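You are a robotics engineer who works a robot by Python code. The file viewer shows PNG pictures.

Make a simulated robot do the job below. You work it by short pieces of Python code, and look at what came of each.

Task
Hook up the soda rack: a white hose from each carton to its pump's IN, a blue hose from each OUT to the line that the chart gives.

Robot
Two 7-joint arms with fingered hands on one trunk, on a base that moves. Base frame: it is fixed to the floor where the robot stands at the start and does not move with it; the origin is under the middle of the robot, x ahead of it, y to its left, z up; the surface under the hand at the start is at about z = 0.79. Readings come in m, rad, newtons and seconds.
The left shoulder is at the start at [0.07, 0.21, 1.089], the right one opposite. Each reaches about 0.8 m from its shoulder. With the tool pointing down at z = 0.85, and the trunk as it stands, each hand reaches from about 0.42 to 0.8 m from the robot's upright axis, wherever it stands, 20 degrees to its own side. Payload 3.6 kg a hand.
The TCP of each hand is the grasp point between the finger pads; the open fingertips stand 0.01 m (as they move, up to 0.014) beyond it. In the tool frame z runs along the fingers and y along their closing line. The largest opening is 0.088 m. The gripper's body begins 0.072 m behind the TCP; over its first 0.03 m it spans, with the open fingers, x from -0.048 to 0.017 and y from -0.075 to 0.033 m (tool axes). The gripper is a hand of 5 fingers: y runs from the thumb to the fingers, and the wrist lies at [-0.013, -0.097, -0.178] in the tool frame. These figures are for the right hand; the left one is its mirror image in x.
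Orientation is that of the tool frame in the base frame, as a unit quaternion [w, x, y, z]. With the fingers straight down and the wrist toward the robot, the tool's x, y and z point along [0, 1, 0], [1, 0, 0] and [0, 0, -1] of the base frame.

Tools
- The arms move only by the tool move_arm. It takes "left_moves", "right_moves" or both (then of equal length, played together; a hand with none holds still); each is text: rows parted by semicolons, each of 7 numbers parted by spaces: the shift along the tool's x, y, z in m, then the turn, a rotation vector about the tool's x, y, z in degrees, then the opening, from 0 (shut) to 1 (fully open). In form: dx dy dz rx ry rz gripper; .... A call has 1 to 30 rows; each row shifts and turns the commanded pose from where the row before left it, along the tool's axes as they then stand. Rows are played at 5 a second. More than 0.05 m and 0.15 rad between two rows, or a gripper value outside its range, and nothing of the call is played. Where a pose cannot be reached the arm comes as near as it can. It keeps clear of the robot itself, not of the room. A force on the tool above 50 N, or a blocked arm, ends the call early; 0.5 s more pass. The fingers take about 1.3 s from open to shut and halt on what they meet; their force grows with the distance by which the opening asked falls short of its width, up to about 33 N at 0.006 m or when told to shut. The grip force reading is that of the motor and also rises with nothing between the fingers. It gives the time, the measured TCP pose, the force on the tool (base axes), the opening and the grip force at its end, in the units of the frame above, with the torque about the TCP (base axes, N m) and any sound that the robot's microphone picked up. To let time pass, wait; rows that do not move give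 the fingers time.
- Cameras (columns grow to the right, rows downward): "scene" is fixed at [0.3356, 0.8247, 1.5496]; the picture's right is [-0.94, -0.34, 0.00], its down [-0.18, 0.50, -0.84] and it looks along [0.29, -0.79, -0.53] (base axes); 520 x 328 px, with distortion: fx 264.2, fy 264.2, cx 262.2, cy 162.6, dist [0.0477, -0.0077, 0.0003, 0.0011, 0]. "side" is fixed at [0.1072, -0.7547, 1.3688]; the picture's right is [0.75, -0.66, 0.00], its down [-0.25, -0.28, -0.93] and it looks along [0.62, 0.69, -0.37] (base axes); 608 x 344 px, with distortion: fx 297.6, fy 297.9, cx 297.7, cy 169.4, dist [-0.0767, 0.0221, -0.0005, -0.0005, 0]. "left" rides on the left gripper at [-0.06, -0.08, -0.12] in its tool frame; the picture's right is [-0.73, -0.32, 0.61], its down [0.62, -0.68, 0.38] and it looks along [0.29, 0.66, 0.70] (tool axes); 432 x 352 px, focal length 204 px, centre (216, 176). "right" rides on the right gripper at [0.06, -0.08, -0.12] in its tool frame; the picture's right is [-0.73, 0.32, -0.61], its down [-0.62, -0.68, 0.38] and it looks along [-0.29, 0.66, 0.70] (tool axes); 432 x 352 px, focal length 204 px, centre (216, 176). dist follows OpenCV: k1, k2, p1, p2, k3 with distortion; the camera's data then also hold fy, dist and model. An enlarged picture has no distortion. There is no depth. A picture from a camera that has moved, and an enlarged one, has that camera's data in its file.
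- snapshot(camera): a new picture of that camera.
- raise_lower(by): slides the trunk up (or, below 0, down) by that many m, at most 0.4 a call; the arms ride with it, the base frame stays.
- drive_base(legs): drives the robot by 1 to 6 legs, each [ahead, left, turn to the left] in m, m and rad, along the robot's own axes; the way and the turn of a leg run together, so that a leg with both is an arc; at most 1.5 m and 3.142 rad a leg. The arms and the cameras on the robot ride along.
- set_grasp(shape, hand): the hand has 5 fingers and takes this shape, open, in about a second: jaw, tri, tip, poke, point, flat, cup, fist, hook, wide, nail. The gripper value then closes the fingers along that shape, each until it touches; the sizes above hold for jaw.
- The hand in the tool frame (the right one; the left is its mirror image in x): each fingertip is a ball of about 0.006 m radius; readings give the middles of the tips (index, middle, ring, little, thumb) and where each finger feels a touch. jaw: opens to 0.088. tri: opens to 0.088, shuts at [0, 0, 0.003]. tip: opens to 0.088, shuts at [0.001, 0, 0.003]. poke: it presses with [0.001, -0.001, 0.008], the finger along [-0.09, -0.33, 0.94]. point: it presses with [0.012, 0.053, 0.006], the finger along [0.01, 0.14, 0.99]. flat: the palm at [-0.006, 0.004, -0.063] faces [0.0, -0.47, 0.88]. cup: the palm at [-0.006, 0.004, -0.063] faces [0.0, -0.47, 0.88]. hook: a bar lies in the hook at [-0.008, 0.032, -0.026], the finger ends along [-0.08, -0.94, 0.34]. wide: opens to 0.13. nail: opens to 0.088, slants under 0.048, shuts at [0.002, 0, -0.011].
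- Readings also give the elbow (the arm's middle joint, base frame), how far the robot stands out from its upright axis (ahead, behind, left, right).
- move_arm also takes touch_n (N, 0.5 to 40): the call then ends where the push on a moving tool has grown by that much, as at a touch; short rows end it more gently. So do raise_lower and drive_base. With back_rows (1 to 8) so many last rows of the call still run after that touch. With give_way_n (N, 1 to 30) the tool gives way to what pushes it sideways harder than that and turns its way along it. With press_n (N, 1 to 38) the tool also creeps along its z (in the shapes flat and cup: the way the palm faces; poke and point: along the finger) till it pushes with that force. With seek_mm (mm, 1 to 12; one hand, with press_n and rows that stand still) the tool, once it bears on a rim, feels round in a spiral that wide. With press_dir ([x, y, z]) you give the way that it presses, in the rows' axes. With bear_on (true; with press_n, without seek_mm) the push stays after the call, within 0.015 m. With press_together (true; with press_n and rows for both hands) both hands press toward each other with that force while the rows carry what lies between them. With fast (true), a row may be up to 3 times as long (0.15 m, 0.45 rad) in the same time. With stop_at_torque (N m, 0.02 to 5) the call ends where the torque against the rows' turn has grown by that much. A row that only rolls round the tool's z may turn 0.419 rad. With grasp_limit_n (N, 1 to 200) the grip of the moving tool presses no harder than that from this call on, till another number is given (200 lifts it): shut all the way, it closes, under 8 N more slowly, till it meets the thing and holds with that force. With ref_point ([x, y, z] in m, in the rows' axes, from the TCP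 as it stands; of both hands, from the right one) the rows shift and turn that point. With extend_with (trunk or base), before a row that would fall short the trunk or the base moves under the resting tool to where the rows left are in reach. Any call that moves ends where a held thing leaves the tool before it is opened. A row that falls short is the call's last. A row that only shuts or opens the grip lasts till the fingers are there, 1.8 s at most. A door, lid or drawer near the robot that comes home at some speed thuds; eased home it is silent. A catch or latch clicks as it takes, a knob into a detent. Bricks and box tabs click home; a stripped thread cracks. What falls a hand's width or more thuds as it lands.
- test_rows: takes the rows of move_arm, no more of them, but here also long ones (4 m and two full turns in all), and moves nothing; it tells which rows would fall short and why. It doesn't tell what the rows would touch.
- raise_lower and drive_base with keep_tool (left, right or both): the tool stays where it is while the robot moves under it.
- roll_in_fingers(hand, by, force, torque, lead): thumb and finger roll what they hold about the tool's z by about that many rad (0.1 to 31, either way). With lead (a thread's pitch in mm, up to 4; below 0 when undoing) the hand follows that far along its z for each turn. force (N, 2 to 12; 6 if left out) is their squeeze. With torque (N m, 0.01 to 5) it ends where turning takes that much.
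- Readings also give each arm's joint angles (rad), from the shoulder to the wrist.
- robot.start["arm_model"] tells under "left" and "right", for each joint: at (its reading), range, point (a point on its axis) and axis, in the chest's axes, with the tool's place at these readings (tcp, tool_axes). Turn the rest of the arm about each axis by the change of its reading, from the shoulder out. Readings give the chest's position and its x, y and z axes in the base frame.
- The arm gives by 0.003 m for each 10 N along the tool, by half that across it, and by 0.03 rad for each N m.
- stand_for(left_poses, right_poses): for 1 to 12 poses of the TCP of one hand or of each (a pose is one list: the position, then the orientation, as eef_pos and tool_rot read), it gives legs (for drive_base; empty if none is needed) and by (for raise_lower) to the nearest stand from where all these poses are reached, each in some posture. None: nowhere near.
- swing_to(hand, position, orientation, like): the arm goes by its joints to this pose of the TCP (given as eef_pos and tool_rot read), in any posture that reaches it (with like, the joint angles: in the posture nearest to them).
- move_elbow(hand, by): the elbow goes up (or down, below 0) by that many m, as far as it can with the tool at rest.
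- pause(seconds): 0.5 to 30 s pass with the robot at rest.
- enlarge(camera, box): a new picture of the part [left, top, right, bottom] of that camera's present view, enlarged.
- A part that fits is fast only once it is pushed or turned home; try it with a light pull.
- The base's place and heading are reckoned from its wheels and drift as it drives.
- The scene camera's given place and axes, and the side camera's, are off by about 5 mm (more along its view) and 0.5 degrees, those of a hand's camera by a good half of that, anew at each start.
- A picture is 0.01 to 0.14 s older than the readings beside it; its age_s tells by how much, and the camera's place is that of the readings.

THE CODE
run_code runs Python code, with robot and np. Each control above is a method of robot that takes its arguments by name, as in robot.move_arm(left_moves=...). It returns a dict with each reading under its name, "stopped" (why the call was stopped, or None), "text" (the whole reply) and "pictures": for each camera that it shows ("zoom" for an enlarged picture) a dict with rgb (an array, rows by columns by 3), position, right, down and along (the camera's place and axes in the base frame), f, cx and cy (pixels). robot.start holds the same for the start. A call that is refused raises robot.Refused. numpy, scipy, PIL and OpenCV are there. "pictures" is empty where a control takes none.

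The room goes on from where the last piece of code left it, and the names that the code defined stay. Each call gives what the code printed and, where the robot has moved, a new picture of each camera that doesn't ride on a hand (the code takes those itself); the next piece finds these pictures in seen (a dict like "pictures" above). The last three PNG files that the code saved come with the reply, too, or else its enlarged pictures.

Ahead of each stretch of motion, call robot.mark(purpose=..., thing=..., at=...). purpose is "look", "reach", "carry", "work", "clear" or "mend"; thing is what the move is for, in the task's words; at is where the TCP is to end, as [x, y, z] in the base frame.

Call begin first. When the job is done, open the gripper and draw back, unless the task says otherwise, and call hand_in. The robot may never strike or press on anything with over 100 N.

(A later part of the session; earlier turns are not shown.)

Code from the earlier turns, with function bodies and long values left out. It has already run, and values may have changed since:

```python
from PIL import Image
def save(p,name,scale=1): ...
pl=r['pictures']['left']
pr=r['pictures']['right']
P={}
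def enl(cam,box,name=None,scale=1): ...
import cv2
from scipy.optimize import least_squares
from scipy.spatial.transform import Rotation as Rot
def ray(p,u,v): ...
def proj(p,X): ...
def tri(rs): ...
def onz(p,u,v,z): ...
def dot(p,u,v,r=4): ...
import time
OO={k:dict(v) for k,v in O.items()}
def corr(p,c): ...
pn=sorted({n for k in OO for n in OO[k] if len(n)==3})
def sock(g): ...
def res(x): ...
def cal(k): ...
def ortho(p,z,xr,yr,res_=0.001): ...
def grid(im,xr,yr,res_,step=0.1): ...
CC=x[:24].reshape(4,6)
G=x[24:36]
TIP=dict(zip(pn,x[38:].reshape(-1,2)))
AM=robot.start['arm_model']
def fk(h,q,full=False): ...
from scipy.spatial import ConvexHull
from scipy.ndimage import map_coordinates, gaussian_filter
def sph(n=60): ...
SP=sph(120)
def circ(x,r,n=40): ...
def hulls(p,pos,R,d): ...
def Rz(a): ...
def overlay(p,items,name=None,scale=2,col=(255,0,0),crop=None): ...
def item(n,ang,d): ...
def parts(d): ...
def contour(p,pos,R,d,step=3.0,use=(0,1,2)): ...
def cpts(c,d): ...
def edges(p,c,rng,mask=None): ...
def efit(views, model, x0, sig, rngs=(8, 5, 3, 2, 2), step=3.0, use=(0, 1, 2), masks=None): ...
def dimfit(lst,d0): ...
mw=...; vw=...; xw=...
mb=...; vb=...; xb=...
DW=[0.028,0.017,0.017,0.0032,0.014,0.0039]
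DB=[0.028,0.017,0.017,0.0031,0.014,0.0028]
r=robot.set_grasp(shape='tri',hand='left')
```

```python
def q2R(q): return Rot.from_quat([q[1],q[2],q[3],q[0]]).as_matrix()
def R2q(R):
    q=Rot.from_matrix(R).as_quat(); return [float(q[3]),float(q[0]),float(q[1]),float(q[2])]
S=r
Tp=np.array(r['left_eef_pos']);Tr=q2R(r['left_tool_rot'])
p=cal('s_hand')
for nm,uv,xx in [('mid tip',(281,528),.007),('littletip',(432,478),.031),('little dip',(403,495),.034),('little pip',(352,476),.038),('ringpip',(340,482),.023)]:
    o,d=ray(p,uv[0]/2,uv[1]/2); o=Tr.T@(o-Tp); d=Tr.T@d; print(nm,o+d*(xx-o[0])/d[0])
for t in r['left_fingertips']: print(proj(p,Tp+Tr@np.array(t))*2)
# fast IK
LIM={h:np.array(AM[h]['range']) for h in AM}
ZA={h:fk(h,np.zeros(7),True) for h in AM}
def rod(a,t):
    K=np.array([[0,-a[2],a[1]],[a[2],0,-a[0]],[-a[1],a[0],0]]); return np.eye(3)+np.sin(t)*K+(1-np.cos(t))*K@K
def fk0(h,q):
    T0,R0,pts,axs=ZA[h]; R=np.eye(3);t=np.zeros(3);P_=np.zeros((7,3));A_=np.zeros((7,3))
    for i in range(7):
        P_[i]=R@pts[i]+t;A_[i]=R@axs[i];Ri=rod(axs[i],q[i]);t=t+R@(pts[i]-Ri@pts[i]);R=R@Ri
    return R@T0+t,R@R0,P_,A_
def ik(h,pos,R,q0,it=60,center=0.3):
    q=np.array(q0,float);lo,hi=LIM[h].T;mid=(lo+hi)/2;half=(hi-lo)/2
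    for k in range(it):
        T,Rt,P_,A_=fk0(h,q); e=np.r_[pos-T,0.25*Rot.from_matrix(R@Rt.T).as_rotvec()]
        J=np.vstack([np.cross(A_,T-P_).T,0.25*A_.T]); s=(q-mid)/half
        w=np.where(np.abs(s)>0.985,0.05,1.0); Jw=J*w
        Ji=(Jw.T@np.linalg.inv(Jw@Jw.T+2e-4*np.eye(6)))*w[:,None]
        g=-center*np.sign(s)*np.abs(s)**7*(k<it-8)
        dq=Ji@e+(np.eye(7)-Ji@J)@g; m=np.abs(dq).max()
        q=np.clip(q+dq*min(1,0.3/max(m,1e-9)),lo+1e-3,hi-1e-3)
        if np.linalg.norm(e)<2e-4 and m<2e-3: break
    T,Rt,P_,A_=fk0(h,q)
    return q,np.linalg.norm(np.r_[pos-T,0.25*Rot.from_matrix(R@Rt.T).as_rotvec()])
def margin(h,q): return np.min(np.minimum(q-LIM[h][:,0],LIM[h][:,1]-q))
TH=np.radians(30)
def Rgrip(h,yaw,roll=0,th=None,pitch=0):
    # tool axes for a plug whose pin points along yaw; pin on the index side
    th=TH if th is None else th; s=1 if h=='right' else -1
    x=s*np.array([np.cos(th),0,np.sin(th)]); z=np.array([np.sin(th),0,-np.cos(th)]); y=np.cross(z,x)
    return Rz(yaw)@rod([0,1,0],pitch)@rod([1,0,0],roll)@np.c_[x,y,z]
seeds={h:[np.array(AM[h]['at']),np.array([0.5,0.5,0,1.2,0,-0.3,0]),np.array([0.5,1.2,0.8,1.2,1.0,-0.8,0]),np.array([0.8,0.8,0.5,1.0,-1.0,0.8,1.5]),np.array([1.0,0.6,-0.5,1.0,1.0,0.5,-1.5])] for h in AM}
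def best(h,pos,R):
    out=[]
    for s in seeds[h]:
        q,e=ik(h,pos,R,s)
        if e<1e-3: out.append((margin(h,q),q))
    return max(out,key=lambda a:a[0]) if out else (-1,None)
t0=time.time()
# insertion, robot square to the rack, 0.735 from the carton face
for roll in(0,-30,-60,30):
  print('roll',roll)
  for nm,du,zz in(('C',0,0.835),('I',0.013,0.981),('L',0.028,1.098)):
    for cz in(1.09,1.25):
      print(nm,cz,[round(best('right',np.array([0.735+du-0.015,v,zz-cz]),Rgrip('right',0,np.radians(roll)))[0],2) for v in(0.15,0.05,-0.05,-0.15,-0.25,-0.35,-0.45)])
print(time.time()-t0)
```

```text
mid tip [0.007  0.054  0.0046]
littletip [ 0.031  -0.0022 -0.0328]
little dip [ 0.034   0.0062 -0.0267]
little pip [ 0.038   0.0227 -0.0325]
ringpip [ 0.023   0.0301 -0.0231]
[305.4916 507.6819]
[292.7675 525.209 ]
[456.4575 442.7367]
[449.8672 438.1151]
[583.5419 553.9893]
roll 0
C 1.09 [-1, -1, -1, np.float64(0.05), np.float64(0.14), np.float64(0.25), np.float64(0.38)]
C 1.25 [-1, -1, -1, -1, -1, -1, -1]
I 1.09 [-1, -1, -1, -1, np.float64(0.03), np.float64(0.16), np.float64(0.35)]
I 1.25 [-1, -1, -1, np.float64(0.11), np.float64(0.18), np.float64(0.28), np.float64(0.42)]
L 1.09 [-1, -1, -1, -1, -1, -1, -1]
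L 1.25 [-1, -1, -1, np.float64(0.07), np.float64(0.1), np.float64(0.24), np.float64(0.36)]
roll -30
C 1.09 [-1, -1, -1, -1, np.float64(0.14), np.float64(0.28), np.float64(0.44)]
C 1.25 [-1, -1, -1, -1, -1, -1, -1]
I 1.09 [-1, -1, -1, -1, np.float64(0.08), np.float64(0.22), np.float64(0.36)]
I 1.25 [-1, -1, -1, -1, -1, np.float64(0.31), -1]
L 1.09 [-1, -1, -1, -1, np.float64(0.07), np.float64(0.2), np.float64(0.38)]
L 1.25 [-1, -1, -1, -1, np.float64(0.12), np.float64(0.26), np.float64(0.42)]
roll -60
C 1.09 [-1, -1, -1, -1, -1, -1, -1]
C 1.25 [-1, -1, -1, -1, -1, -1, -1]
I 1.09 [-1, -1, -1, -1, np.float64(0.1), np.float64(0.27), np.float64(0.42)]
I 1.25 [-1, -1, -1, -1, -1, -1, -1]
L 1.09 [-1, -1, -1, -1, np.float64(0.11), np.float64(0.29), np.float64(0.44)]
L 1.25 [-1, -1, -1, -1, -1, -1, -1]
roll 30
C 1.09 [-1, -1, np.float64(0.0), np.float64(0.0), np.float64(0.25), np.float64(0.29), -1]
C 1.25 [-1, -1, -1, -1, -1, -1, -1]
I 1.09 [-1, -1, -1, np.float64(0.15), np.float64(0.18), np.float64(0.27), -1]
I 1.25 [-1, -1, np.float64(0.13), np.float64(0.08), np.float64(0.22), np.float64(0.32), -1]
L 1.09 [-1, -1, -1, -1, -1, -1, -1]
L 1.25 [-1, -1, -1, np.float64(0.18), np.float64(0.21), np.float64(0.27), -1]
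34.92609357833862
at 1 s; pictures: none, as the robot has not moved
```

```python
SH=np.array([0.0679,-0.2101,0.0003]); EV=np.array([0.0291,0,-0.3067]); FV=np.array([-0.0291,0,-0.2913])
RT0=np.array([[0,0.8,-0.6],[1,0,0],[0,-0.6,-0.8]]); WT=np.array([-0.0127,-0.0968,-0.1778])
MY=np.diag([1,-1,1.]); MX=np.diag([-1,1,1.]); PS=np.linspace(-np.pi,np.pi,90,endpoint=False)
def wrap(a): return (a+np.pi)%(2*np.pi)-np.pi
def aik(h,pos,R):
    # all postures for a pose in the chest frame; gives joint rows and elbows
    if h=='left': pos=MY@pos; R=MY@R@MX
    D=pos+R@WT-SH; d=np.linalg.norm(D); a=np.linalg.norm(EV); b=np.linalg.norm(FV)
    c=(d*d-a*a-b*b)/(2*a*b)
    if abs(c)>1: return np.zeros((0,7)),np.zeros((0,3))
    q4=np.arccos(c)+np.arctan2(.0291,.3067)+np.arctan2(.0291,.2913)
    R4=rod([0,-1,0],q4); w=EV+R4@FV; ax=np.cross(w,D); R0=rod(ax/np.linalg.norm(ax),np.arctan2(np.linalg.norm(ax),w@D))
    Rs=Rot.from_rotvec(PS[:,None]*D/d).as_matrix()@R0
    e=-Rot.from_matrix(Rs).as_euler('YXZ'); e2=wrap(np.c_[e[:,0]+np.pi,np.pi-e[:,1],e[:,2]+np.pi])
    Rw=np.transpose(Rs@R4,(0,2,1))@(R@RT0.T); w1=-Rot.from_matrix(Rw).as_euler('ZYZ'); w2=wrap(np.c_[w1[:,0]+np.pi,-w1[:,1],w1[:,2]+np.pi])
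    Q=np.vstack([np.c_[s,np.full(len(PS),q4),ww] for s in(e,e2) for ww in(w1,w2)]); E=np.tile(SH+Rs@EV,(4,1))
    if h=='left': E=E@MY
    return Q,E
LO,HI=LIM['right'].T
def mg(Q):
    m=np.minimum(Q-LO,HI-Q); m[:,3]=np.minimum(HI[3]-Q[:,3],(Q[:,3]-0.3)*0.6); return m.min(1)
def best(h,pos,R,fam=None):
    Q,E=aik(h,pos,R)
    if len(Q)==0: return -9,None
    m=mg(Q); m[np.abs(E[:,1])<0.17]=-1
    if fam is not None: m[np.sign(Q[:,5])!=fam]=-2
    i=np.argmax(m); return m[i],Q[i]
import warnings; warnings.filterwarnings('ignore')
T,Rt=fk('left',AM['left']['at']); Q,E=aik('left',T,Rt); print(Q[np.argmin(np.abs(Q-AM['left']['at']).sum(1))],AM['left']['at'])
vs=(0.05,-0.05,-0.1,-0.15,-0.2,-0.25,-0.3,-0.35,-0.45,-0.55)
for fam in(-1,1):
 for roll in(0,20):
  for nm,du,zz in(('C',0,0.835),('I',0.013,0.981),('L',0.028,1.098)):
    o=[max((best('right',np.array([0.724+du-0.015,v,zz-cz]),Rgrip('right',0,np.radians(roll)),fam)[0],cz) for cz in np.arange(0.95,1.41,0.05)) for v in vs]
    print(fam,roll,nm,' '.join('%5.2f@%.2f'%a for a in o))
print(best('right',np.array([0.709,-0.3,-0.25]),Rgrip('right',0),-1),best('right',np.array([0.709,-0.3,-0.25]),Rgrip('right',0),1))
for fam in(-1,1):
 for yaw in(-30,0,30,60,90,120,150,180,210):
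  print('fam',fam,'yaw',yaw,' | '.join(' '.join('%3d'%max(-9,100*best('right',np.array([uu,v,0.797-1.12]),Rgrip('right',np.radians(yaw)),fam)[0]) for v in(0.2,0.1,0,-0.1,-0.2,-0.3,-0.4,-0.5)) for uu in(0.33,0.45,0.58)))
```

```text
[-0.168   2.5459  0.7876  1.6682  2.1733 -1.2721  0.7327] [-0.19094, 2.5316, 0.82275, 1.66801, 2.14693, -1.29067, 0.74892]
-1 0 C -9.00@1.40 -1.00@1.00 -0.13@1.00  0.19@1.15  0.23@1.15  0.26@1.15  0.30@1.15  0.33@1.15  0.36@1.05  0.12@1.00
-1 0 I -9.00@1.40 -9.00@1.40 -1.00@1.20  0.16@1.25  0.21@1.25  0.23@1.25  0.29@1.25  0.32@1.25  0.30@1.15 -9.00@1.40
-1 0 L -9.00@1.40 -9.00@1.40 -9.00@1.40  0.04@1.30  0.18@1.30  0.24@1.35  0.26@1.35  0.30@1.30  0.20@1.25 -9.00@1.40
-1 20 C -9.00@1.40  0.17@1.05  0.27@1.05  0.30@1.15  0.34@1.15  0.39@1.10  0.42@1.10  0.41@1.05  0.28@1.00 -9.00@1.40
-1 20 I -9.00@1.40 -1.00@1.25  0.27@1.20  0.31@1.25  0.35@1.25  0.37@1.25  0.38@1.20  0.35@1.20  0.18@1.15 -9.00@1.40
-1 20 L -9.00@1.40 -9.00@1.40  0.17@1.25  0.26@1.30  0.31@1.30  0.32@1.30  0.31@1.25  0.27@1.25 -9.00@1.40 -9.00@1.40
1 0 C -9.00@1.40 -1.00@1.00 -0.13@1.00  0.19@1.15  0.23@1.15  0.26@1.15  0.30@1.15  0.33@1.15  0.36@1.05  0.12@1.00
1 0 I -9.00@1.40 -9.00@1.40 -1.00@1.20  0.16@1.25  0.21@1.25  0.23@1.25  0.29@1.25  0.32@1.25  0.30@1.15 -9.00@1.40
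1 0 L -9.00@1.40 -9.00@1.40 -9.00@1.40  0.04@1.30  0.18@1.30  0.24@1.35  0.26@1.35  0.30@1.30  0.20@1.25 -9.00@1.40
1 20 C -9.00@1.40  0.17@1.05  0.30@1.10  0.34@1.10  0.37@1.15  0.39@1.10  0.42@1.10  0.41@1.05  0.28@1.00 -9.00@1.40
1 20 I -9.00@1.40 -1.00@1.25  0.27@1.20  0.31@1.25  0.35@1.25  0.37@1.25  0.38@1.20  0.35@1.20  0.18@1.15 -9.00@1.40
1 20 L -9.00@1.40 -9.00@1.40  0.17@1.25  0.26@1.30  0.31@1.30  0.32@1.30  0.31@1.25  0.27@1.25 -9.00@1.40 -9.00@1.40
(np.float64(0.24517882720818518), array([ 1.6998,  0.373 , -2.2863,  1.0156,  1.1788, -1.1685,  2.6249])) (np.float64(0.24517882720818518), array([ 1.6998,  0.373 , -2.2863,  1.0156, -1.9628,  1.1685, -0.5167]))
fam -1 yaw -30  -9  -9  -9  -9   1  -9   5  25 |  -9  -9  -9  -9  -1  -4   0  10 |  -9  -9  -9  -9   0   2  -8  25
fam -1 yaw 0  -9  -9  -9  -9  -8  -9   5  25 |  -9  -9  -9   2  -1  -4   9  23 |  -9  -9  -9   0   0  -1  18  36
fam -1 yaw 30  -9  -9  -9  -4  -6  -6   9  36 |  -9  -9  -9   2   2  14  38  61 |  -9  -9   4   6  17  35  56  68
fam -1 yaw 60  -9  -9   8  -4  -7   4  28  60 |  -9   4   5  16  24  33  54  81 |  -9  37  38  47  61  80  72  52
fam -1 yaw 90  -1  12   9   0   6  24  53  54 |  37  45  43  36  40  56  82  58 |  -9  63  76  80  77  67  49   8
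fam -1 yaw 120  50  36  21  18  27  48  35  24 |  51  76  62  59  67  67  43  12 |  -9  48  58  60  54  39  -9  -9
fam -1 yaw 150  54  58  44  41  50  46  21  -2 |  41  68  74  64  47  29   5  -9 |  -9  -9  23  26  11  -9  -9  -9
fam -1 yaw 180  37  65  61  53  38  21   2  -9 |  -9  35  33  28  17   1  -9  -9 |  -9  -9  -9  -9  -9  -9  -9  -9
fam -1 yaw 210  -9  30  34  30  19   5   2  -7 |  -9  -9  -4  -1  -4  -9  -9  -9 |  -9  -9  -9  -9  -9  -9  -9  -9
fam 1 yaw -30  -9  -9  -9  -9   1  -9   5  25 |  -9  -9  -9  -9  -1  -4   0  10 |  -9  -9  -9  -9   0   2   6  25
fam 1 yaw 0  -9  -9  -9  -9  -8  -9   5  -8 |  -9  -9  -9   2  -1  -4   9  22 |  -9  -9  -9   9   9  12  21  36
fam 1 yaw 30  -9  -9  -9  -4  -6  -9   5  34 |  -9  -9  -9   2   2  -1  -1  22 |  -9  -9  20  20  23  22  20  35
fam 1 yaw 60  -9  -9   8  -4  -7   4  28  60 |  -9   4  14  -2  -5  24  54  76 |  -9  37  30  17  16  35  72  34
fam 1 yaw 90  -2   2  -9   0   6  24  53  77 |  18   9   6  26  40  56  31  58 |  -9  38  38  55  77  19  45   8
fam 1 yaw 120  16  19  21  18  20  48  69  34 |  51  56  62  45  22  53  51  16 |  -9  30  26  33  48  39  -9  -9
fam 1 yaw 150  53  58  18  27  50  46  21  -2 |   2  35  41  53  54  34   8  -9 |  -9  -9  23  26  14  -9  -9  -9
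fam 1 yaw 180  20  47  52  53  38  21   2  -9 |  -9  40  40  32  20   2  -9  -9 |  -9  -9  -9  -9  -9  -9  -9  -9
fam 1 yaw 210  -9  33  37  30  19   5   2  -7 |  -9  -9  -3   0  -4  -9  -9  -9 |  -9  -9  -9  -9  -9  -9  -9  -9
at 1 s; pictures: none, as the robot has not moved
```

```python
from scipy.interpolate import PchipInterpolator, CubicSpline
ST={'r':r}; GRIP={'left':1.0,'right':1.0}
def upd(r):
    ST['r']=r; return r
def pose(h,r=None):
    r=r or ST['r']; return np.array(r[h+'_eef_pos']),q2R(r[h+'_tool_rot'])
def rows_from(seq):
    out=[]
    for (p0,R0,g0),(p1,R1,g1) in zip(seq[:-1],seq[1:]):
        out.append(' '.join('%.5f'%v for v in np.r_[R0.T@(p1-p0),np.degrees(Rot.from_matrix(R0.T@R1).as_rotvec()),np.clip(g1,0,1)]))
    return out
def spline(wps,step=0.04,astep=0.13,nmin=2,N=None):
    # wps: list of (pos,R,grip); smooth path, eased at both ends
    Rr=wps[0][1]; ps=np.array([w[0] for w in wps]); gs=np.array([w[2] for w in wps],float)
    qs=np.array([Rot.from_matrix(w[1]).as_quat() for w in wps])
    for i in range(1,len(qs)):
        if qs[i]@qs[i-1]<0: qs[i]*=-1
    c=[max(np.linalg.norm(ps[i+1]-ps[i])/step,Rot.from_matrix(wps[i][1].T@wps[i+1][1]).magnitude()/astep,0.3) for i in range(len(wps)-1)]
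    t=np.r_[0,np.cumsum(c)]; tt=np.linspace(0,t[-1],400)
    mk=(lambda y:PchipInterpolator(t,y)) 
    Pp=mk(ps)(tt); Q=mk(qs)(tt); Q/=np.linalg.norm(Q,axis=1)[:,None]; Gg=mk(gs)(tt); RR=Rot.from_quat(Q)
    ds=np.maximum(np.maximum(np.linalg.norm(np.diff(Pp,axis=0),axis=1)/step,(RR[:-1].inv()*RR[1:]).magnitude()/astep),1e-6); s=np.r_[0,np.cumsum(ds)]
    n=N or max(nmin,int(np.ceil(s[-1]+1.5))); w=np.ones(n)
    if n>=4: w[0]=w[-1]=0.45; w[1]=w[-2]=0.8
    sk=np.r_[0,np.cumsum(w)]/w.sum()*s[-1]; ti=np.interp(sk,s,tt); Qi=mk(qs)(ti); Qi/=np.linalg.norm(Qi,axis=1)[:,None]
    return [(p,Rot.from_quat(q).as_matrix(),float(g)) for p,q,g in zip(mk(ps)(ti),Qi,mk(gs)(ti))]
def brief(r,h):
    print(h[0],'t%.1f'%r['time_s'],'pos',np.round(r[h+'_eef_pos'],4),'F',r[h+'_contact_force'],'T',r[h+'_wrist_torque'],'w',r[h+'_gripper_width'],'gf',r[h+'_grip_force'],'q',np.round(r[h+'_joint angles'],2),'chest',np.round(r['chest position'],3),'STOP' if r['stopped'] else '',r['stopped'] or '')
    known=set(robot.start)|{'pictures','text','stopped'}
    ex={k:v for k,v in r.items() if k not in known}
    if ex: print('   ',ex)
def plan(h,wps,**k):
    p,R=pose(h); return spline([(p,R,GRIP[h])]+list(wps),**k)
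def test(h,seq):
    rows=rows_from(seq)
    if len(rows)>30: rows=rows_from([seq[i] for i in np.unique(np.round(np.linspace(0,len(seq)-1,31)).astype(int))])
    t=robot.test_rows(**{h+'_moves':';'.join(rows)}); return t['text']
def play(h,seq,quiet=False,**kw):
    rows=rows_from(seq); nc=int(np.ceil(len(rows)/30)); per=int(np.ceil(len(rows)/nc))
    for i in range(0,len(rows),per):
        r=upd(robot.move_arm(**{h+'_moves':';'.join(rows[i:i+per])},**kw)); GRIP[h]=seq[min(i+per,len(rows))][2]
        if r['stopped']: break
    if not quiet:
        brief(r,h); p,R=pose(h); print('   off aim',np.round((p-seq[-1][0])*1000,1),np.round(np.degrees(Rot.from_matrix(R@seq[-1][1].T).as_rotvec()),2))
    return r
def graspTCP(h,c,yaw,ztab,zt=0.005,back=0.0015,clear=0.001,th=None):
    R=Rgrip(h,yaw,th=th); s=1 if h=='right' else -1
    mid=R@np.array([-s*0.007,0,zt+0.0005]); cen=R@np.array([0,0,zt])
    p=np.r_[c[:2],0]-back*np.array([np.cos(yaw),np.sin(yaw),0])-cen; p[2]=ztab+0.006+clear-mid[2]
    return p,R
ZT=0.7865
yaw=np.radians(-96.6); c=np.r_[TIP['WB1'],0.795]-0.028*Rz(yaw)[:,0]
pg,Rg=graspTCP('left',c,yaw,ZT); print(pg)
seq=plan('left',[(pg+[0,0,0.06],Rg,0.31)]); print(len(seq)); print(test('left',seq))
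```

```text
[0.6007 0.0842 0.8018]
14
left hand would fall short: row 13 (row 13: joint 1, 2 at its end (1 is at the shoulder); short by 0.011 m and 0.017 rad; another posture of the arm reaches the last pose; with extend_with the robot looks for a place from which the rows are in reach)
left fingertips at the last pose, as now bent (base frame): [[0.648, 0.072, 0.865], [0.65, 0.084, 0.857], [0.597, 0.125, 0.889], [0.599, 0.135, 0.89], [0.55, 0.09, 0.862]]
at 1 s; pictures: scene, side
```

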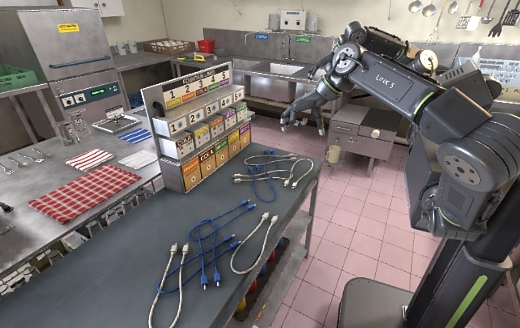

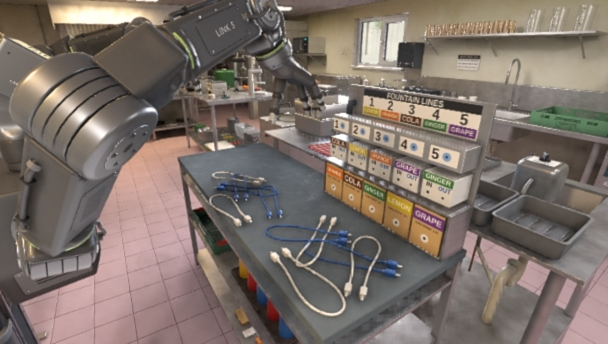

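```python
def chest(r=None):
    r=r or ST['r']; A=np.array(r['chest axes']).T; U,_,Vt=np.linalg.svd(A); return np.array(r['chest position']),U@Vt
def show(h,pos,R,every=3):
    Q,E=aik(h,pos,R); m=mg(Q)
    for i in range(0,len(Q),every):
        if m[i]>0.03 and abs(E[i,1])>0.17: print(i,Q[i].round(2),E[i].round(2),round(m[i],2))
cp,cR=chest()
print('pick');show('left',cR.T@(pg+[0,0,0.03]-cp),cR.T@Rg,4)
print('insert roll0');show('left',np.array([0.709,0.22,0.838-1.09]),Rgrip('left',0,0),2)
print('insert roll20');show('left',np.array([0.709,0.22,0.838-1.09]),Rgrip('left',0,np.radians(-20)),2)
```

```text
pick
12 [ 1.89  0.52 -2.44  1.59  1.14 -0.12  1.62] [0.34 0.35 0.07] 0.12
16 [ 1.72  0.65 -2.14  1.59  1.27 -0.32  1.28] [0.33 0.38 0.02] 0.42
20 [ 1.49  0.73 -1.79  1.59  1.23 -0.51  1.13] [ 0.31  0.39 -0.03] 0.77
24 [ 1.22  0.74 -1.42  1.59  1.15 -0.7   0.99] [ 0.3   0.39 -0.08] 0.71
28 [ 0.98  0.67 -1.06  1.59  1.05 -0.88  0.86] [ 0.29  0.38 -0.13] 0.53
32 [ 0.8   0.55 -0.75  1.59  0.94 -1.05  0.73] [ 0.28  0.35 -0.17] 0.36
36 [ 0.67  0.39 -0.49  1.59  0.81 -1.21  0.58] [ 0.27  0.31 -0.21] 0.2
40 [ 0.59  0.21 -0.27  1.59  0.66 -1.35  0.42] [ 0.26  0.27 -0.23] 0.07
104 [ 1.81  0.59 -2.3   1.59 -1.88  0.22 -1.74] [0.33 0.36 0.05] 0.27
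108 [ 1.61  0.7  -1.97  1.59 -1.88  0.41 -1.94] [ 0.32  0.39 -0.  ] 0.59
112 [ 1.36  0.74 -1.61  1.59 -1.95  0.61 -2.08] [ 0.31  0.4  -0.05] 0.78
116 [ 1.1   0.71 -1.23  1.59 -2.04  0.79 -2.21] [ 0.3   0.39 -0.11] 0.62
120 [ 0.88  0.62 -0.9   1.59 -2.15  0.97 -2.35] [ 0.28  0.37 -0.15] 0.44
124 [ 0.72  0.48 -0.62  1.59 -2.27  1.13 -2.49] [ 0.27  0.34 -0.19] 0.28
128 [ 0.62  0.3  -0.38  1.59 -2.41  1.28 -2.64] [ 0.26  0.29 -0.22] 0.13
insert roll0
8 [ 1.75  0.12 -2.5   0.95  1.43 -1.14  2.71] [0.37 0.23 0.03] 0.07
10 [ 1.71  0.17 -2.37  0.95  1.32 -1.21  2.7 ] [0.37 0.24 0.02] 0.2
12 [ 1.66  0.21 -2.23  0.95  1.2  -1.27  2.68] [0.37 0.25 0.01] 0.14
14 [ 1.61  0.25 -2.1   0.95  1.08 -1.33  2.65] [ 0.37  0.26 -0.  ] 0.08
98 [ 1.75  0.12 -2.5   0.95 -1.71  1.14 -0.43] [0.37 0.23 0.03] 0.07
100 [ 1.71  0.17 -2.37  0.95 -1.83  1.21 -0.44] [0.37 0.24 0.02] 0.2
102 [ 1.66  0.21 -2.23  0.95 -1.94  1.27 -0.46] [0.37 0.25 0.01] 0.14
104 [ 1.61  0.25 -2.1   0.95 -2.06  1.33 -0.49] [ 0.37  0.26 -0.  ] 0.08
insert roll20
10 [ 1.81  0.28 -2.46  1.04  1.63 -0.91  2.65] [0.36 0.28 0.05] 0.11
12 [ 1.76  0.33 -2.32  1.04  1.51 -0.98  2.65] [0.36 0.29 0.04] 0.24
14 [ 1.71  0.37 -2.18  1.04  1.4  -1.05  2.64] [0.36 0.3  0.02] 0.36
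16 [ 1.64  0.4  -2.04  1.04  1.29 -1.12  2.63] [0.36 0.31 0.01] 0.29
18 [ 1.57  0.43 -1.89  1.04  1.18 -1.19  2.6 ] [ 0.36  0.31 -0.01] 0.22
20 [ 1.5   0.44 -1.73  1.04  1.07 -1.25  2.57] [ 0.36  0.32 -0.02] 0.16
22 [ 1.43  0.45 -1.58  1.04  0.96 -1.31  2.53] [ 0.35  0.32 -0.04] 0.1
24 [ 1.35  0.45 -1.42  1.04  0.85 -1.37  2.48] [ 0.35  0.32 -0.06] 0.04
100 [ 1.81  0.28 -2.46  1.04 -1.51  0.91 -0.49] [0.36 0.28 0.05] 0.11
102 [ 1.76  0.33 -2.32  1.04 -1.63  0.98 -0.49] [0.36 0.29 0.04] 0.24
104 [ 1.71  0.37 -2.18  1.04 -1.74  1.05 -0.5 ] [0.36 0.3  0.02] 0.36
106 [ 1.64  0.4  -2.04  1.04 -1.86  1.12 -0.52] [0.36 0.31 0.01] 0.29
108 [ 1.57  0.43 -1.89  1.04 -1.97  1.19 -0.54] [ 0.36  0.31 -0.01] 0.22
110 [ 1.5   0.44 -1.73  1.04 -2.08  1.25 -0.58] [ 0.36  0.32 -0.02] 0.16
112 [ 1.43  0.45 -1.58  1.04 -2.18  1.31 -0.61] [ 0.35  0.32 -0.04] 0.1
114 [ 1.35  0.45 -1.42  1.04 -2.29  1.37 -0.66] [ 0.35  0.32 -0.06] 0.04
at 1 s; pictures: none, as the robot has not moved
```

```python
pa=pg+[0,0,0.11]
Q,E=aik('left',cR.T@(pa-cp),cR.T@Rg); i=np.argmin(np.abs(Q-[1.45,0.74,-1.7,1.6,1.2,-0.6,1.1]).sum(1)); ql=Q[i]; print(ql)
q0=np.array(ST['r']['left_joint angles'])
for t in np.linspace(0,1,6): print((cp+fk0('left',q0+t*(ql-q0))[0]).round(3))
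robot.mark(purpose='reach',thing='white hose',at=pg.round(3).tolist())
r=upd(robot.swing_to(hand='left',position=pa.tolist(),orientation=R2q(Rg),like=ql.tolist())); brief(r,'left')
save(robot.snapshot(camera='left')['pictures']['left'],'l.png',2)
```

```text
[ 1.5984  0.7663 -1.6998  1.6566  1.365  -0.6727  1.0646]
[0.455 0.18  1.25 ]
[0.461 0.391 1.242]
[0.476 0.487 1.126]
[0.542 0.42  1.001]
[0.599 0.247 0.939]
[0.601 0.085 0.913]
l t5.5 pos [0.6011 0.0842 0.9123] F [0.0, 0.3, 0.1] T [0.03, 0.01, 0.02] w 0.0863 gf 0.0 q [ 1.57  0.77 -1.66  1.67  1.33 -0.7   1.07] chest [ 0.002 -0.     1.09 ]
at 5 s; pictures: scene, side, l.png
```

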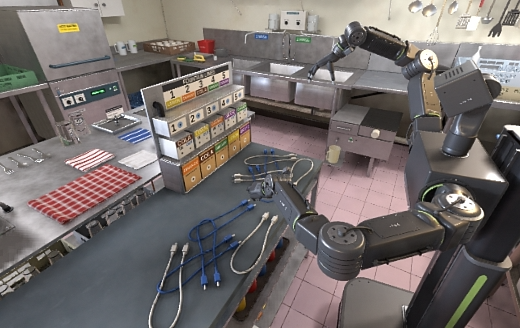

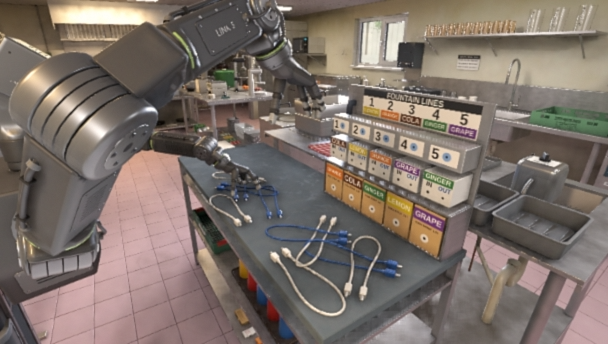

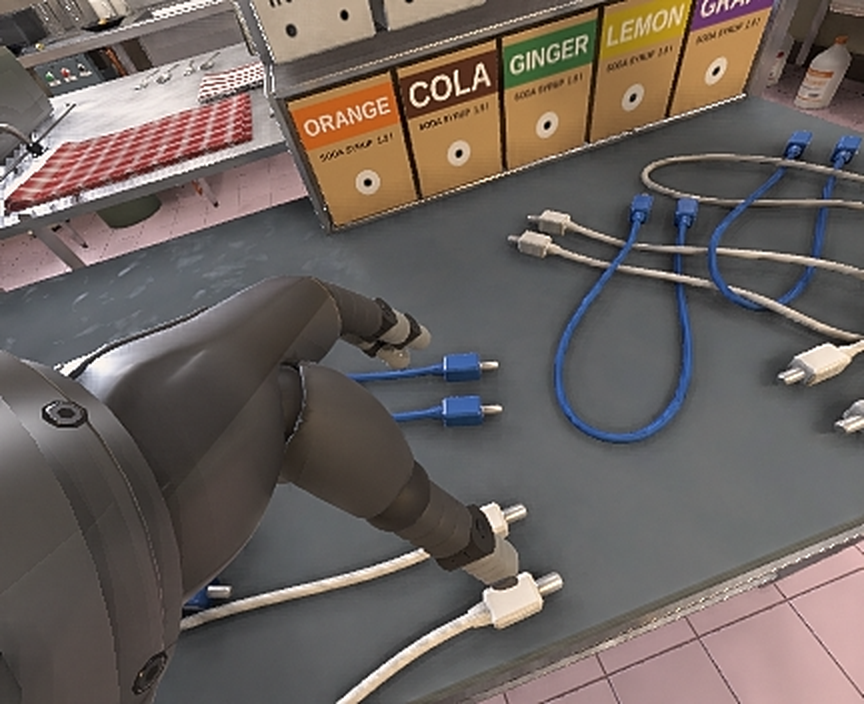

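```python
CAMS=['scene','side','left','right']
def corrc(p,c):
    q={k:v for k,v in p.items() if k!='_sm'}; A=np.c_[p['right'],p['down'],p['along']]; U,_,Vt=np.linalg.svd(A); A=U@Vt
    q['position']=np.array(p['position'])+A@c[:3]; B=A@Rot.from_rotvec(c[3:6]).as_matrix(); q['right'],q['down'],q['along']=B.T
    return q
CAL={}
for i,(cam,p) in enumerate(zip(CAMS,(P['scene'],P['side'],pl,pr))):
    A=np.c_[p['right'],p['down'],p['along']]; CAL[cam]=np.r_[A.T@CC[i,:3],A.T@CC[i,3:]]
def snap(cam):
    p=robot.snapshot(camera=cam)['pictures'][cam]; q=corrc(p,CAL[cam]); q['raw']=p; q['cam']=cam; return q
def zoom(full,X,half=36):
    u,v=proj(full,X); H_,W_=full['rgb'].shape[:2]; hv=half*H_/W_
    l=int(np.clip(u-half,0,W_-2*half)); t=int(np.clip(v-hv,0,H_-2*hv))
    p=robot.enlarge(camera=full['cam'],box=[l,t,l+int(2*half),t+int(2*hv)])['pictures']['zoom']
    q=corrc(p,CAL[full['cam']]); q['raw']=p; q['cam']=full['cam']; return q
def inview(p,X,m=6):
    if (X-p['position'])@p['along']<0.03: return False
    u,v=proj(p,X); return m<u<p['rgb'].shape[1]-m and m<v<p['rgb'].shape[0]-m
def rackdirs(g): return np.array([np.cos(g[2]),np.sin(g[2]),0]),np.array([-np.sin(g[2]),np.cos(g[2]),0])
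def finddot(p,X,g,name,search=0.008):
    n,l=rackdirs(g); rs=0.0002; a=np.arange(-search-0.008,search+0.008+1e-9,rs); A,B=np.meshgrid(a,a)
    uv=proj(p,X-A.reshape(-1,1)*l-B.reshape(-1,1)*np.array([0,0,1.])).reshape(len(a),len(a),2).astype(np.float32)
    im=cv2.remap(p['rgb'].astype(np.float32).max(2),uv[...,0],uv[...,1],cv2.INTER_LINEAR,borderMode=cv2.BORDER_REPLICATE)
    r0=0.0044 if name[0] in 'CI' else 0.0033; k=np.arange(-0.0075,0.00751,rs); KX,KY=np.meshgrid(k,k); rr=np.hypot(KX,KY)
    T=np.clip((rr-r0)/0.001+0.5,0,1).astype(np.float32); M=(rr<r0+0.003).astype(np.float32)
    sc=cv2.matchTemplate(im,T,cv2.TM_CCOEFF_NORMED,mask=M); sc[~np.isfinite(sc)]=0; j,i=np.unravel_index(np.argmax(sc),sc.shape); s=float(sc[j,i])
    w=im[j:j+len(k),i:i+len(k)]; lo=np.median(w[rr<r0*.5]); hi=np.median(w[(rr>r0+.0012)&(rr<r0+.003)])
    if s<0.8 or hi-lo<25: return None
    m=np.clip((hi-w)/(hi-lo)*2-0.5,0,1)*(rr<r0+.0018); cx=(m*KX).sum()/m.sum(); cy=(m*KY).sum()/m.sum()
    Y=X-(a[i]-k[0]+cx)*l-(a[j]-k[0]+cy)*np.array([0,0,1.])
    return proj(p,Y),s,np.sqrt(m.sum()*rs*rs/np.pi)
def slim(p): return {k:v for k,v in p.items() if k not in('rgb','_sm','raw')}
def dots(cam,g,only=None,search=0.008):
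    full=snap(cam); S_=sock(g); out=[]
    for n,X in S_.items():
        if (only and n not in only) or not inview(full,X): continue
        d=np.linalg.norm(X-full['position']); z=zoom(full,X,int(np.clip(full['f']*0.025/d,36 if cam in('left','right') else 48,100)))
        f=finddot(z,X,g,n,search)
        if f: out.append(dict(cam=cam,n=n,uv=f[0],p=slim(z['raw']),s=f[1],r=f[2]))
    return out
t0=time.time(); D={}
for cam in CAMS:
    D[cam]=dots(cam,G); print(cam,[(d['n'],round(d['s'],2),round(float(d['r'])*1000,1)) for d in D[cam]])
print(time.time()-t0)
```

```text
scene [('C1', 0.97, 4.7), ('I1', 0.98, 4.6), ('O1', 0.96, 3.6), ('L1', 0.98, 3.6), ('C2', 0.97, 4.6), ('I2', 0.98, 4.6), ('O2', 0.95, 3.7), ('L2', 0.97, 3.5), ('C3', 0.97, 4.6), ('I3', 0.97, 4.6), ('O3', 0.94, 3.8), ('L3', 0.96, 3.6), ('C4', 0.96, 4.6), ('I4', 0.96, 4.7), ('O4', 0.95, 3.6), ('L4', 0.96, 3.6), ('C5', 0.95, 4.7), ('I5', 0.97, 4.6), ('O5', 0.94, 3.6), ('L5', 0.96, 3.5)]
side [('C1', 0.97, 4.5), ('I1', 0.98, 4.6), ('O1', 0.96, 3.6), ('L1', 0.97, 3.5), ('C2', 0.98, 4.5), ('I2', 0.98, 4.6), ('O2', 0.96, 3.6), ('L2', 0.97, 3.5), ('C3', 0.98, 4.6), ('I3', 0.98, 4.6), ('O3', 0.96, 3.6), ('L3', 0.97, 3.5), ('C4', 0.98, 4.6), ('I4', 0.98, 4.6), ('O4', 0.96, 3.6), ('L4', 0.98, 3.5), ('C5', 0.98, 4.6), ('I5', 0.98, 4.6), ('O5', 0.96, 3.7), ('L5', 0.97, 3.6)]
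left [('C1', 0.97, 4.7), ('I1', 0.96, 4.7), ('O1', 0.95, 3.6), ('C2', 0.97, 4.7), ('C3', 0.97, 4.7), ('C4', 0.96, 4.7), ('C5', 0.97, 4.7)]
right [('C1', 0.98, 4.6), ('I1', 0.97, 4.7), ('O1', 0.96, 3.6), ('C2', 0.98, 4.6), ('I2', 0.98, 4.6), ('O2', 0.96, 3.6), ('L2', 0.97, 3.5), ('C3', 0.98, 4.6), ('I3', 0.98, 4.6), ('O3', 0.96, 3.7), ('L3', 0.98, 3.5), ('C4', 0.98, 4.6), ('I4', 0.98, 4.6), ('O4', 0.96, 3.6), ('L4', 0.97, 3.5), ('C5', 0.98, 4.6), ('I5', 0.98, 4.6), ('L5', 0.98, 3.5)]
32.70954751968384
at 5 s; pictures: 103_zoom.png, 104_zoom.png, 105_zoom.png
```

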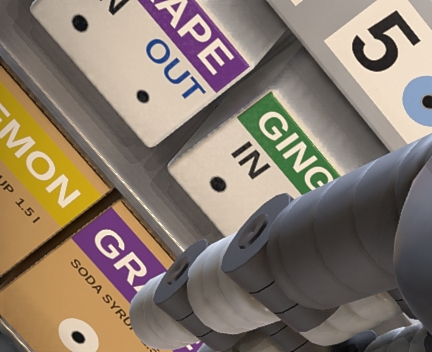

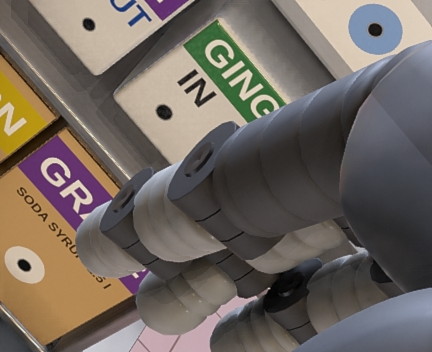

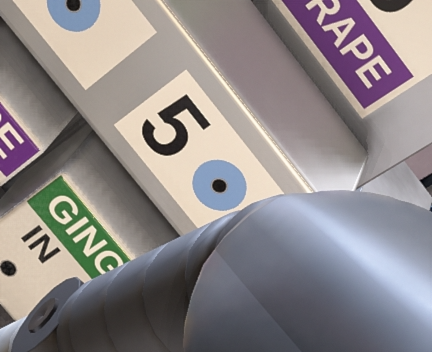

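```python
VIEWS=[]  # dict(cam, stand, obs=[(name,uv,p,sigma)])
for cam in CAMS:
    ob=[(d['n'],d['uv'],d['p'],0.25) for d in D[cam]]
    if cam!='left':
        key={'scene':'s','side':'d','right':'r'}[cam]
        ob+=[(n,np.array(uv),slim(P[k]),1.0) for k in OO if k[0]==key for n,uv in OO[k].items() if len(n)==3]
    VIEWS.append(dict(cam=cam,stand=0,obs=ob))
VIEWS.append(dict(cam='left',stand=0,obs=[(n,np.array(uv),slim(P[k]),1.0 if len(n)==3 else 0.3) for k in OO if k[0]=='l' for n,uv in OO[k].items()]))
# plug tips in the present left view, by edge fit
full=snap('left'); ang0=dict(WB2=-96.5,WE1=83,BC1=-118.5,BC2=-118.5,WC1=26,WC2=26,BD1=-53,BD2=-53)
for n,a in ang0.items():
    d=DW if n[0]=='W' else DB; pos,R,_=item(n,a,d); z=zoom(full,pos)
    x_,s_,e_=efit([z],lambda x,i:[(np.r_[x[:2],0.795],Rz(x[2]),d)],[pos[0],pos[1],np.radians(a)],[.004,.004,.05],rngs=(12,8,5,3,2))
    tp=np.r_[x_[:2],0.795]+0.028*Rz(x_[2])[:,0]; print(n,((tp[:2]-TIP[n])*1000).round(1),np.degrees(x_[2]).round(1),round(e_,2))
    VIEWS[2]['obs'].append((n,proj(z,tp),slim(z['raw']),1.0))
    if n=='WB2': overlay(z,[(np.r_[x_[:2],0.795],Rz(x_[2]),d)],'a.png',1)
GS={0:G[:3].copy()}
def prep(v):
    if 'A' not in v:
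        ps=[o[2] for o in v['obs']]; p=ps[0]; A=np.c_[p['right'],p['down'],p['along']]; U,_,Vt=np.linalg.svd(A); v['A']=U@Vt; v['o']=np.array(p['position'])
        v['xy']=np.array([[(o[1][0]-o[2]['cx'])/o[2]['f'],(o[1][1]-o[2]['cy'])/o[2]['f']] for o in v['obs']]); v['w']=np.array([min(o[2]['f']/o[3],3000) for o in v['obs']])
def bundle(verbose=True):
    global G,TIP,ZP
    st=sorted(GS); hv=[i for i,v in enumerate(VIEWS) if v['cam'] in('left','right')]
    for v in VIEWS: prep(v)
    x0=np.r_[np.concatenate([CAL[c] for c in CAMS]),G[3:],ZP,np.concatenate([TIP[n] for n in pn]),np.concatenate([GS[s] for s in st]),np.zeros(6*len(hv))]
    o1=34+2*len(pn); o2=o1+3*len(st)
    def f(x):
        SS={s:sock(np.r_[x[o1+3*k:o1+3*k+3],x[24:33]]) for k,s in enumerate(st)}
        for k,n in enumerate(pn): SS[0][n]=np.r_[x[34+2*k:36+2*k],x[33]]
        r=[]
        for i,v in enumerate(VIEWS):
            c=x[6*CAMS.index(v['cam']):][:6]
            if i in hv: e=x[o2+6*hv.index(i):][:6]; c=c+e; r.append(e/np.array([.0004]*3+[.0015]*3))
            B=v['A']@Rot.from_rotvec(c[3:]).as_matrix(); Y=(np.array([SS[v['stand']][o[0]] for o in v['obs']])-v['o']-v['A']@c[:3])@B
            r.append(((Y[:,:2]/Y[:,2:]-v['xy'])*v['w'][:,None]).ravel())
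        for i in range(4):
            s=1 if i<2 else .55; r.append(x[6*i:6*i+6]/np.array([.004*s]*2+[.006*s]+[.006*s]*3))
        return np.concatenate(r)
    s=least_squares(f,x0,loss='soft_l1',x_scale=0.001); x=s.x
    for i,c in enumerate(CAMS): CAL[c]=x[6*i:6*i+6]
    for k,s_ in enumerate(st): GS[s_]=x[o1+3*k:o1+3*k+3]
    G=np.r_[GS[0],x[24:33]]; ZP=x[33]; TIP={n:x[34+2*k:36+2*k] for k,n in enumerate(pn)}
    if verbose:
        for c in CAMS: print(c,(CAL[c]*1000).round(1))
        print('G',G,'ZP',round(ZP,4),'rms',np.sqrt(np.mean(s.fun**2)).round(2),'max',np.abs(s.fun).max().round(1),{k:v.round(4).tolist() for k,v in GS.items() if k})
        print('view err',np.abs(x[o2:].reshape(-1,6)*1000).max(0).round(1))
ZP=0.795; bundle(); print(TIP['WB1'],TIP['WB2'])
```

```text
WB2 [-1.  -1.2] -96.6 0.28
WE1 [-1.5  1.6] 83.5 0.38
BC1 [-1.8 -1.3] -118.2 0.37
BC2 [-1.9 -1.2] -118.3 0.34
WC1 [-2.8 -0.7] 26.1 0.36
WC2 [-2.6 -0.8] 26.0 0.32
BD1 [-2.1 -0.4] -52.4 0.37
BD2 [ 0.5 -4.1] -51.6 0.51
scene [-3.3 -0.7 -1.5  2.3  0.1 -4.3]
side [ 1.6  1.7 -0.8  6.2 -1.4 -2.3]
left [ 0.  -2.7 -2.7 -1.3 -1.4  6.8]
right [-1.1  1.1 -3.7 -3.7  1.4 -8.3]
G [ 0.9457 -0.2188 -0.1523  0.1125  0.8349  0.9815  1.098   0.013   0.028   0.0251 -0.025  -0.005 ] ZP 0.7959 rms 0.58 max 5.8 {}
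view err [0.1 0.  0.  0.5 1.4 1.7]
[0.5953 0.052 ] [0.5554 0.0564]
at 5 s; pictures: a.png
```

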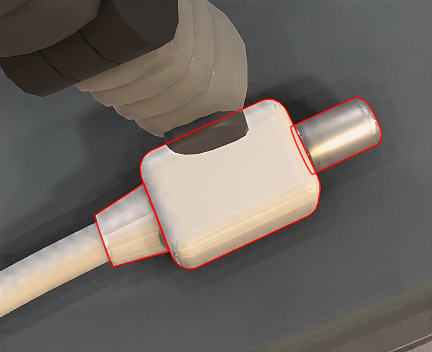

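```python
ZT=ZP-0.0085
c=np.r_[TIP['WB1'],ZP]-0.028*Rz(yaw)[:,0]
pg,Rg=graspTCP('left',c,yaw,ZT)
seq=plan('left',[(pg+[0,0,0.022],Rg,0.31)],step=0.02); r=play('left',seq); print(r['left_fingertips'])
full=snap('left'); z=zoom(full,c,60)
x_,s_,e_=efit([z],lambda x,i:[(np.r_[x[:2],ZP],Rz(x[2]),DW)],[c[0],c[1],yaw],[.004,.004,.05],rngs=(12,8,5,3,2)); print((x_[:2]-c[:2])*1000,np.degrees(x_[2]),e_)
overlay(z,[(np.r_[x_[:2],ZP],Rz(x_[2]),DW)],'a.png',1)
save(zoom(snap('side'),c,40),'b.png')
```

```text
l t7.2 pos [0.5974 0.0833 0.8244] F [0.7, -0.3, 0.0] T [-0.03, -0.05, 0.02] w 0.0264 gf 0.1 q [ 1.41  0.74 -1.71  1.62  1.16 -0.55  1.14] chest [ 0.004 -0.     1.089]  
    {"left joints allow a turn about the tool's z of": [0.175, -1.92]}
   off aim [-1.6 -0.5 -0.3] [-0.12  0.06  0.21]
[[-0.0071, 0.0173, 0.0032], [0.0071, 0.0176, 0.0016], [0.021, -0.0059, -0.0469], [0.0301, -0.0068, -0.0517], [-0.0005, -0.0157, 0.0024]]
[ 1.3272 -0.2457] -96.99965571927063 0.295934118213506
at 7 s; pictures: scene, side, a.png, b.png
```

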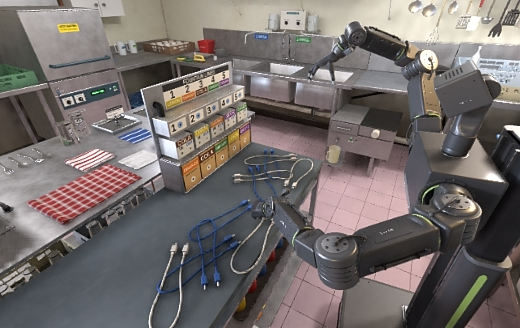

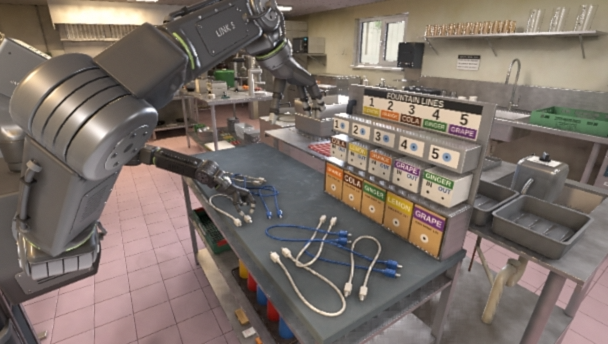

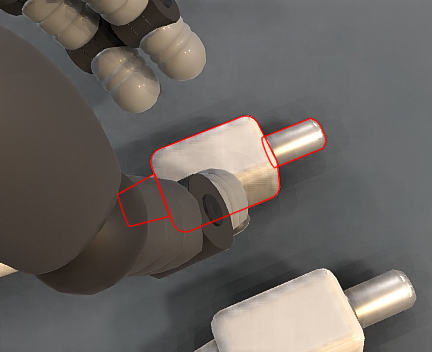

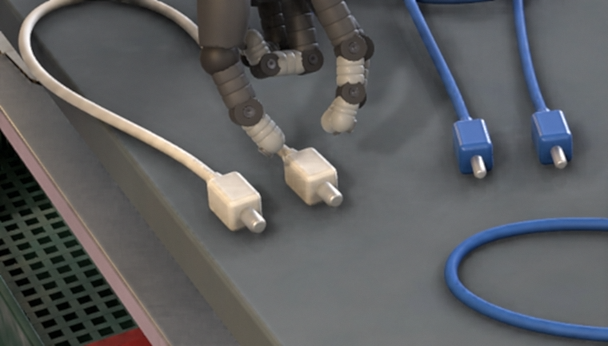

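```python
def graspTCP(h,c,yaw,ztab,back=0.0015,clear=0.001,side=0.0,th=None):
    R=Rgrip(h,yaw,th=th); s=1 if h=='right' else -1
    mid=R@np.array([-s*0.0071,0,0.002]); cen=R@np.array([0,0.0008-side,0.0024])
    p=np.r_[c[:2],0]-back*np.array([np.cos(yaw),np.sin(yaw),0])-cen; p[2]=ztab+0.006+clear-mid[2]
    return p,R
c=np.r_[x_[:2],ZP]; yaw=np.radians(-96.8)
pg,Rg=graspTCP('left',c,yaw,ZT,side=0.001,clear=0.0); print(pg)
seq=plan('left',[(pg+[0,0,0.014],Rg,0.36),(pg,Rg,0.36)],step=0.005); r=play('left',seq,touch_n=2.5); print(r['left_fingertips']); print([l for l in r['text'].split('\n') if 'touch' in l])
save(zoom(snap('left'),c,60),'a.png');save(zoom(snap('side'),c,30),'b.png');save(zoom(snap('scene'),c,30),'c.png')
```

```text
[0.6003 0.0822 0.7987]
l t9.2 pos [0.6007 0.0832 0.8039] F [1.5, -0.3, 1.4] T [-0.01, 0.01, -0.01] w 0.0315 gf 0.1 q [ 1.37  0.72 -1.72  1.57  1.16 -0.51  1.11] chest [ 0.004 -0.     1.089] STOP stopped in row 7 (left hand): the force on the tool changed by as much as was asked; the commanded pose now lies on the row's line, as far along as the tool got
    {'left_touch': [None, [0.0099, 0.0195, 0.0099], None, None, None], "left joints allow a turn about the tool's z of": [0.175, -1.92], 'stopped in row 7 (left hand)': "the force on the tool changed by as much as was asked; the commanded pose now lies on the row's line, as far along as the tool got"}
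   off aim [0.4 1.  5.2] [-0.03  0.16 -0.12]
[[-0.0083, 0.0222, 0.0027], [0.0077, 0.0219, 0.0026], [0.021, -0.0067, -0.0462], [0.0299, -0.0076, -0.0516], [-0.0005, -0.021, 0.0015]]
['left_touch: [-, [0.0099, 0.0195, 0.0099], -, -, -]']
at 9 s; pictures: scene, side, a.png, b.png, c.png
```

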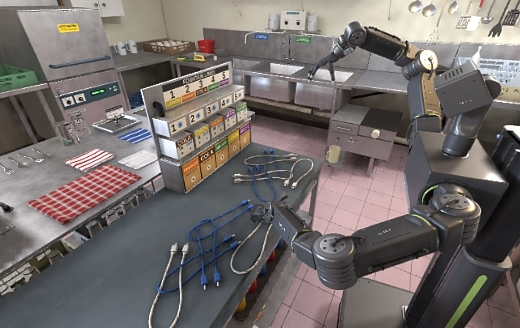

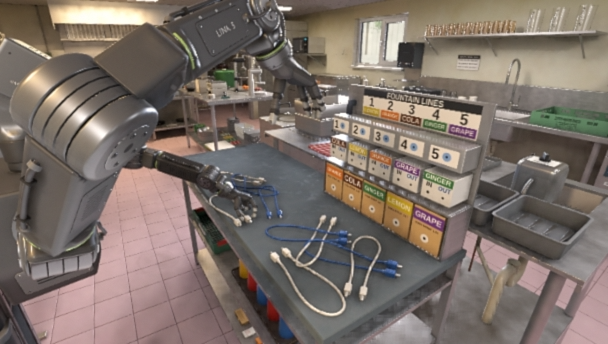

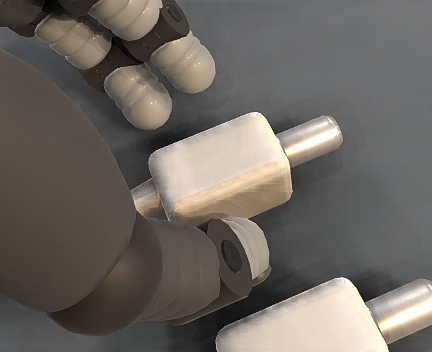

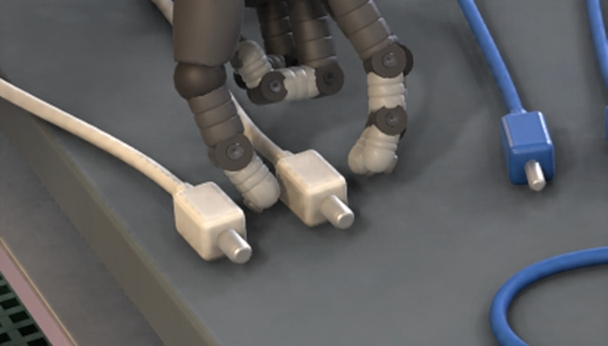

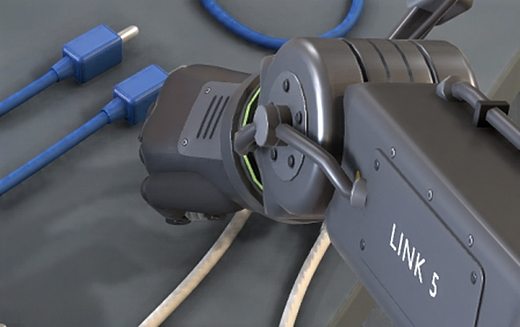

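```python
def grip(h,g,n=1,**kw):
    r=upd(robot.move_arm(**{h+'_moves':';'.join(['0 0 0 0 0 0 %.3f'%g]*n)},**kw)); GRIP[h]=g; brief(r,h); print('   tips',r[h+'_fingertips'][0],r[h+'_fingertips'][1],r[h+'_fingertips'][4]); return r
r=grip('left',0.0)
save(zoom(snap('left'),c,60),'a.png');save(zoom(snap('side'),c,30),'b.png')
```

```text
l t10.7 pos [0.6007 0.0831 0.8035] F [-0.1, -0.3, -0.5] T [0.03, -0.01, -0.02] w 0.0108 gf 23.2 q [ 1.37  0.72 -1.72  1.57  1.16 -0.51  1.11] chest [ 0.004 -0.     1.089]  
    {'left_mean force': [0.27, 0.17, 0.73], 'left_touch': [[-0.0081, 0.0082, 0.0022], [0.0054, 0.0084, 0.0023], None, None, [0.0003, -0.0091, 0.002]], 'right_mean force': [0.13, -0.22, 0.09], "left joints allow a turn about the tool's z of": [0.175, -1.92]}
   tips [-0.0087, 0.0102, 0.003] [0.0057, 0.0111, 0.0027] [-0.0007, -0.012, 0.0017]
at 11 s; pictures: scene, side, a.png, b.png
```

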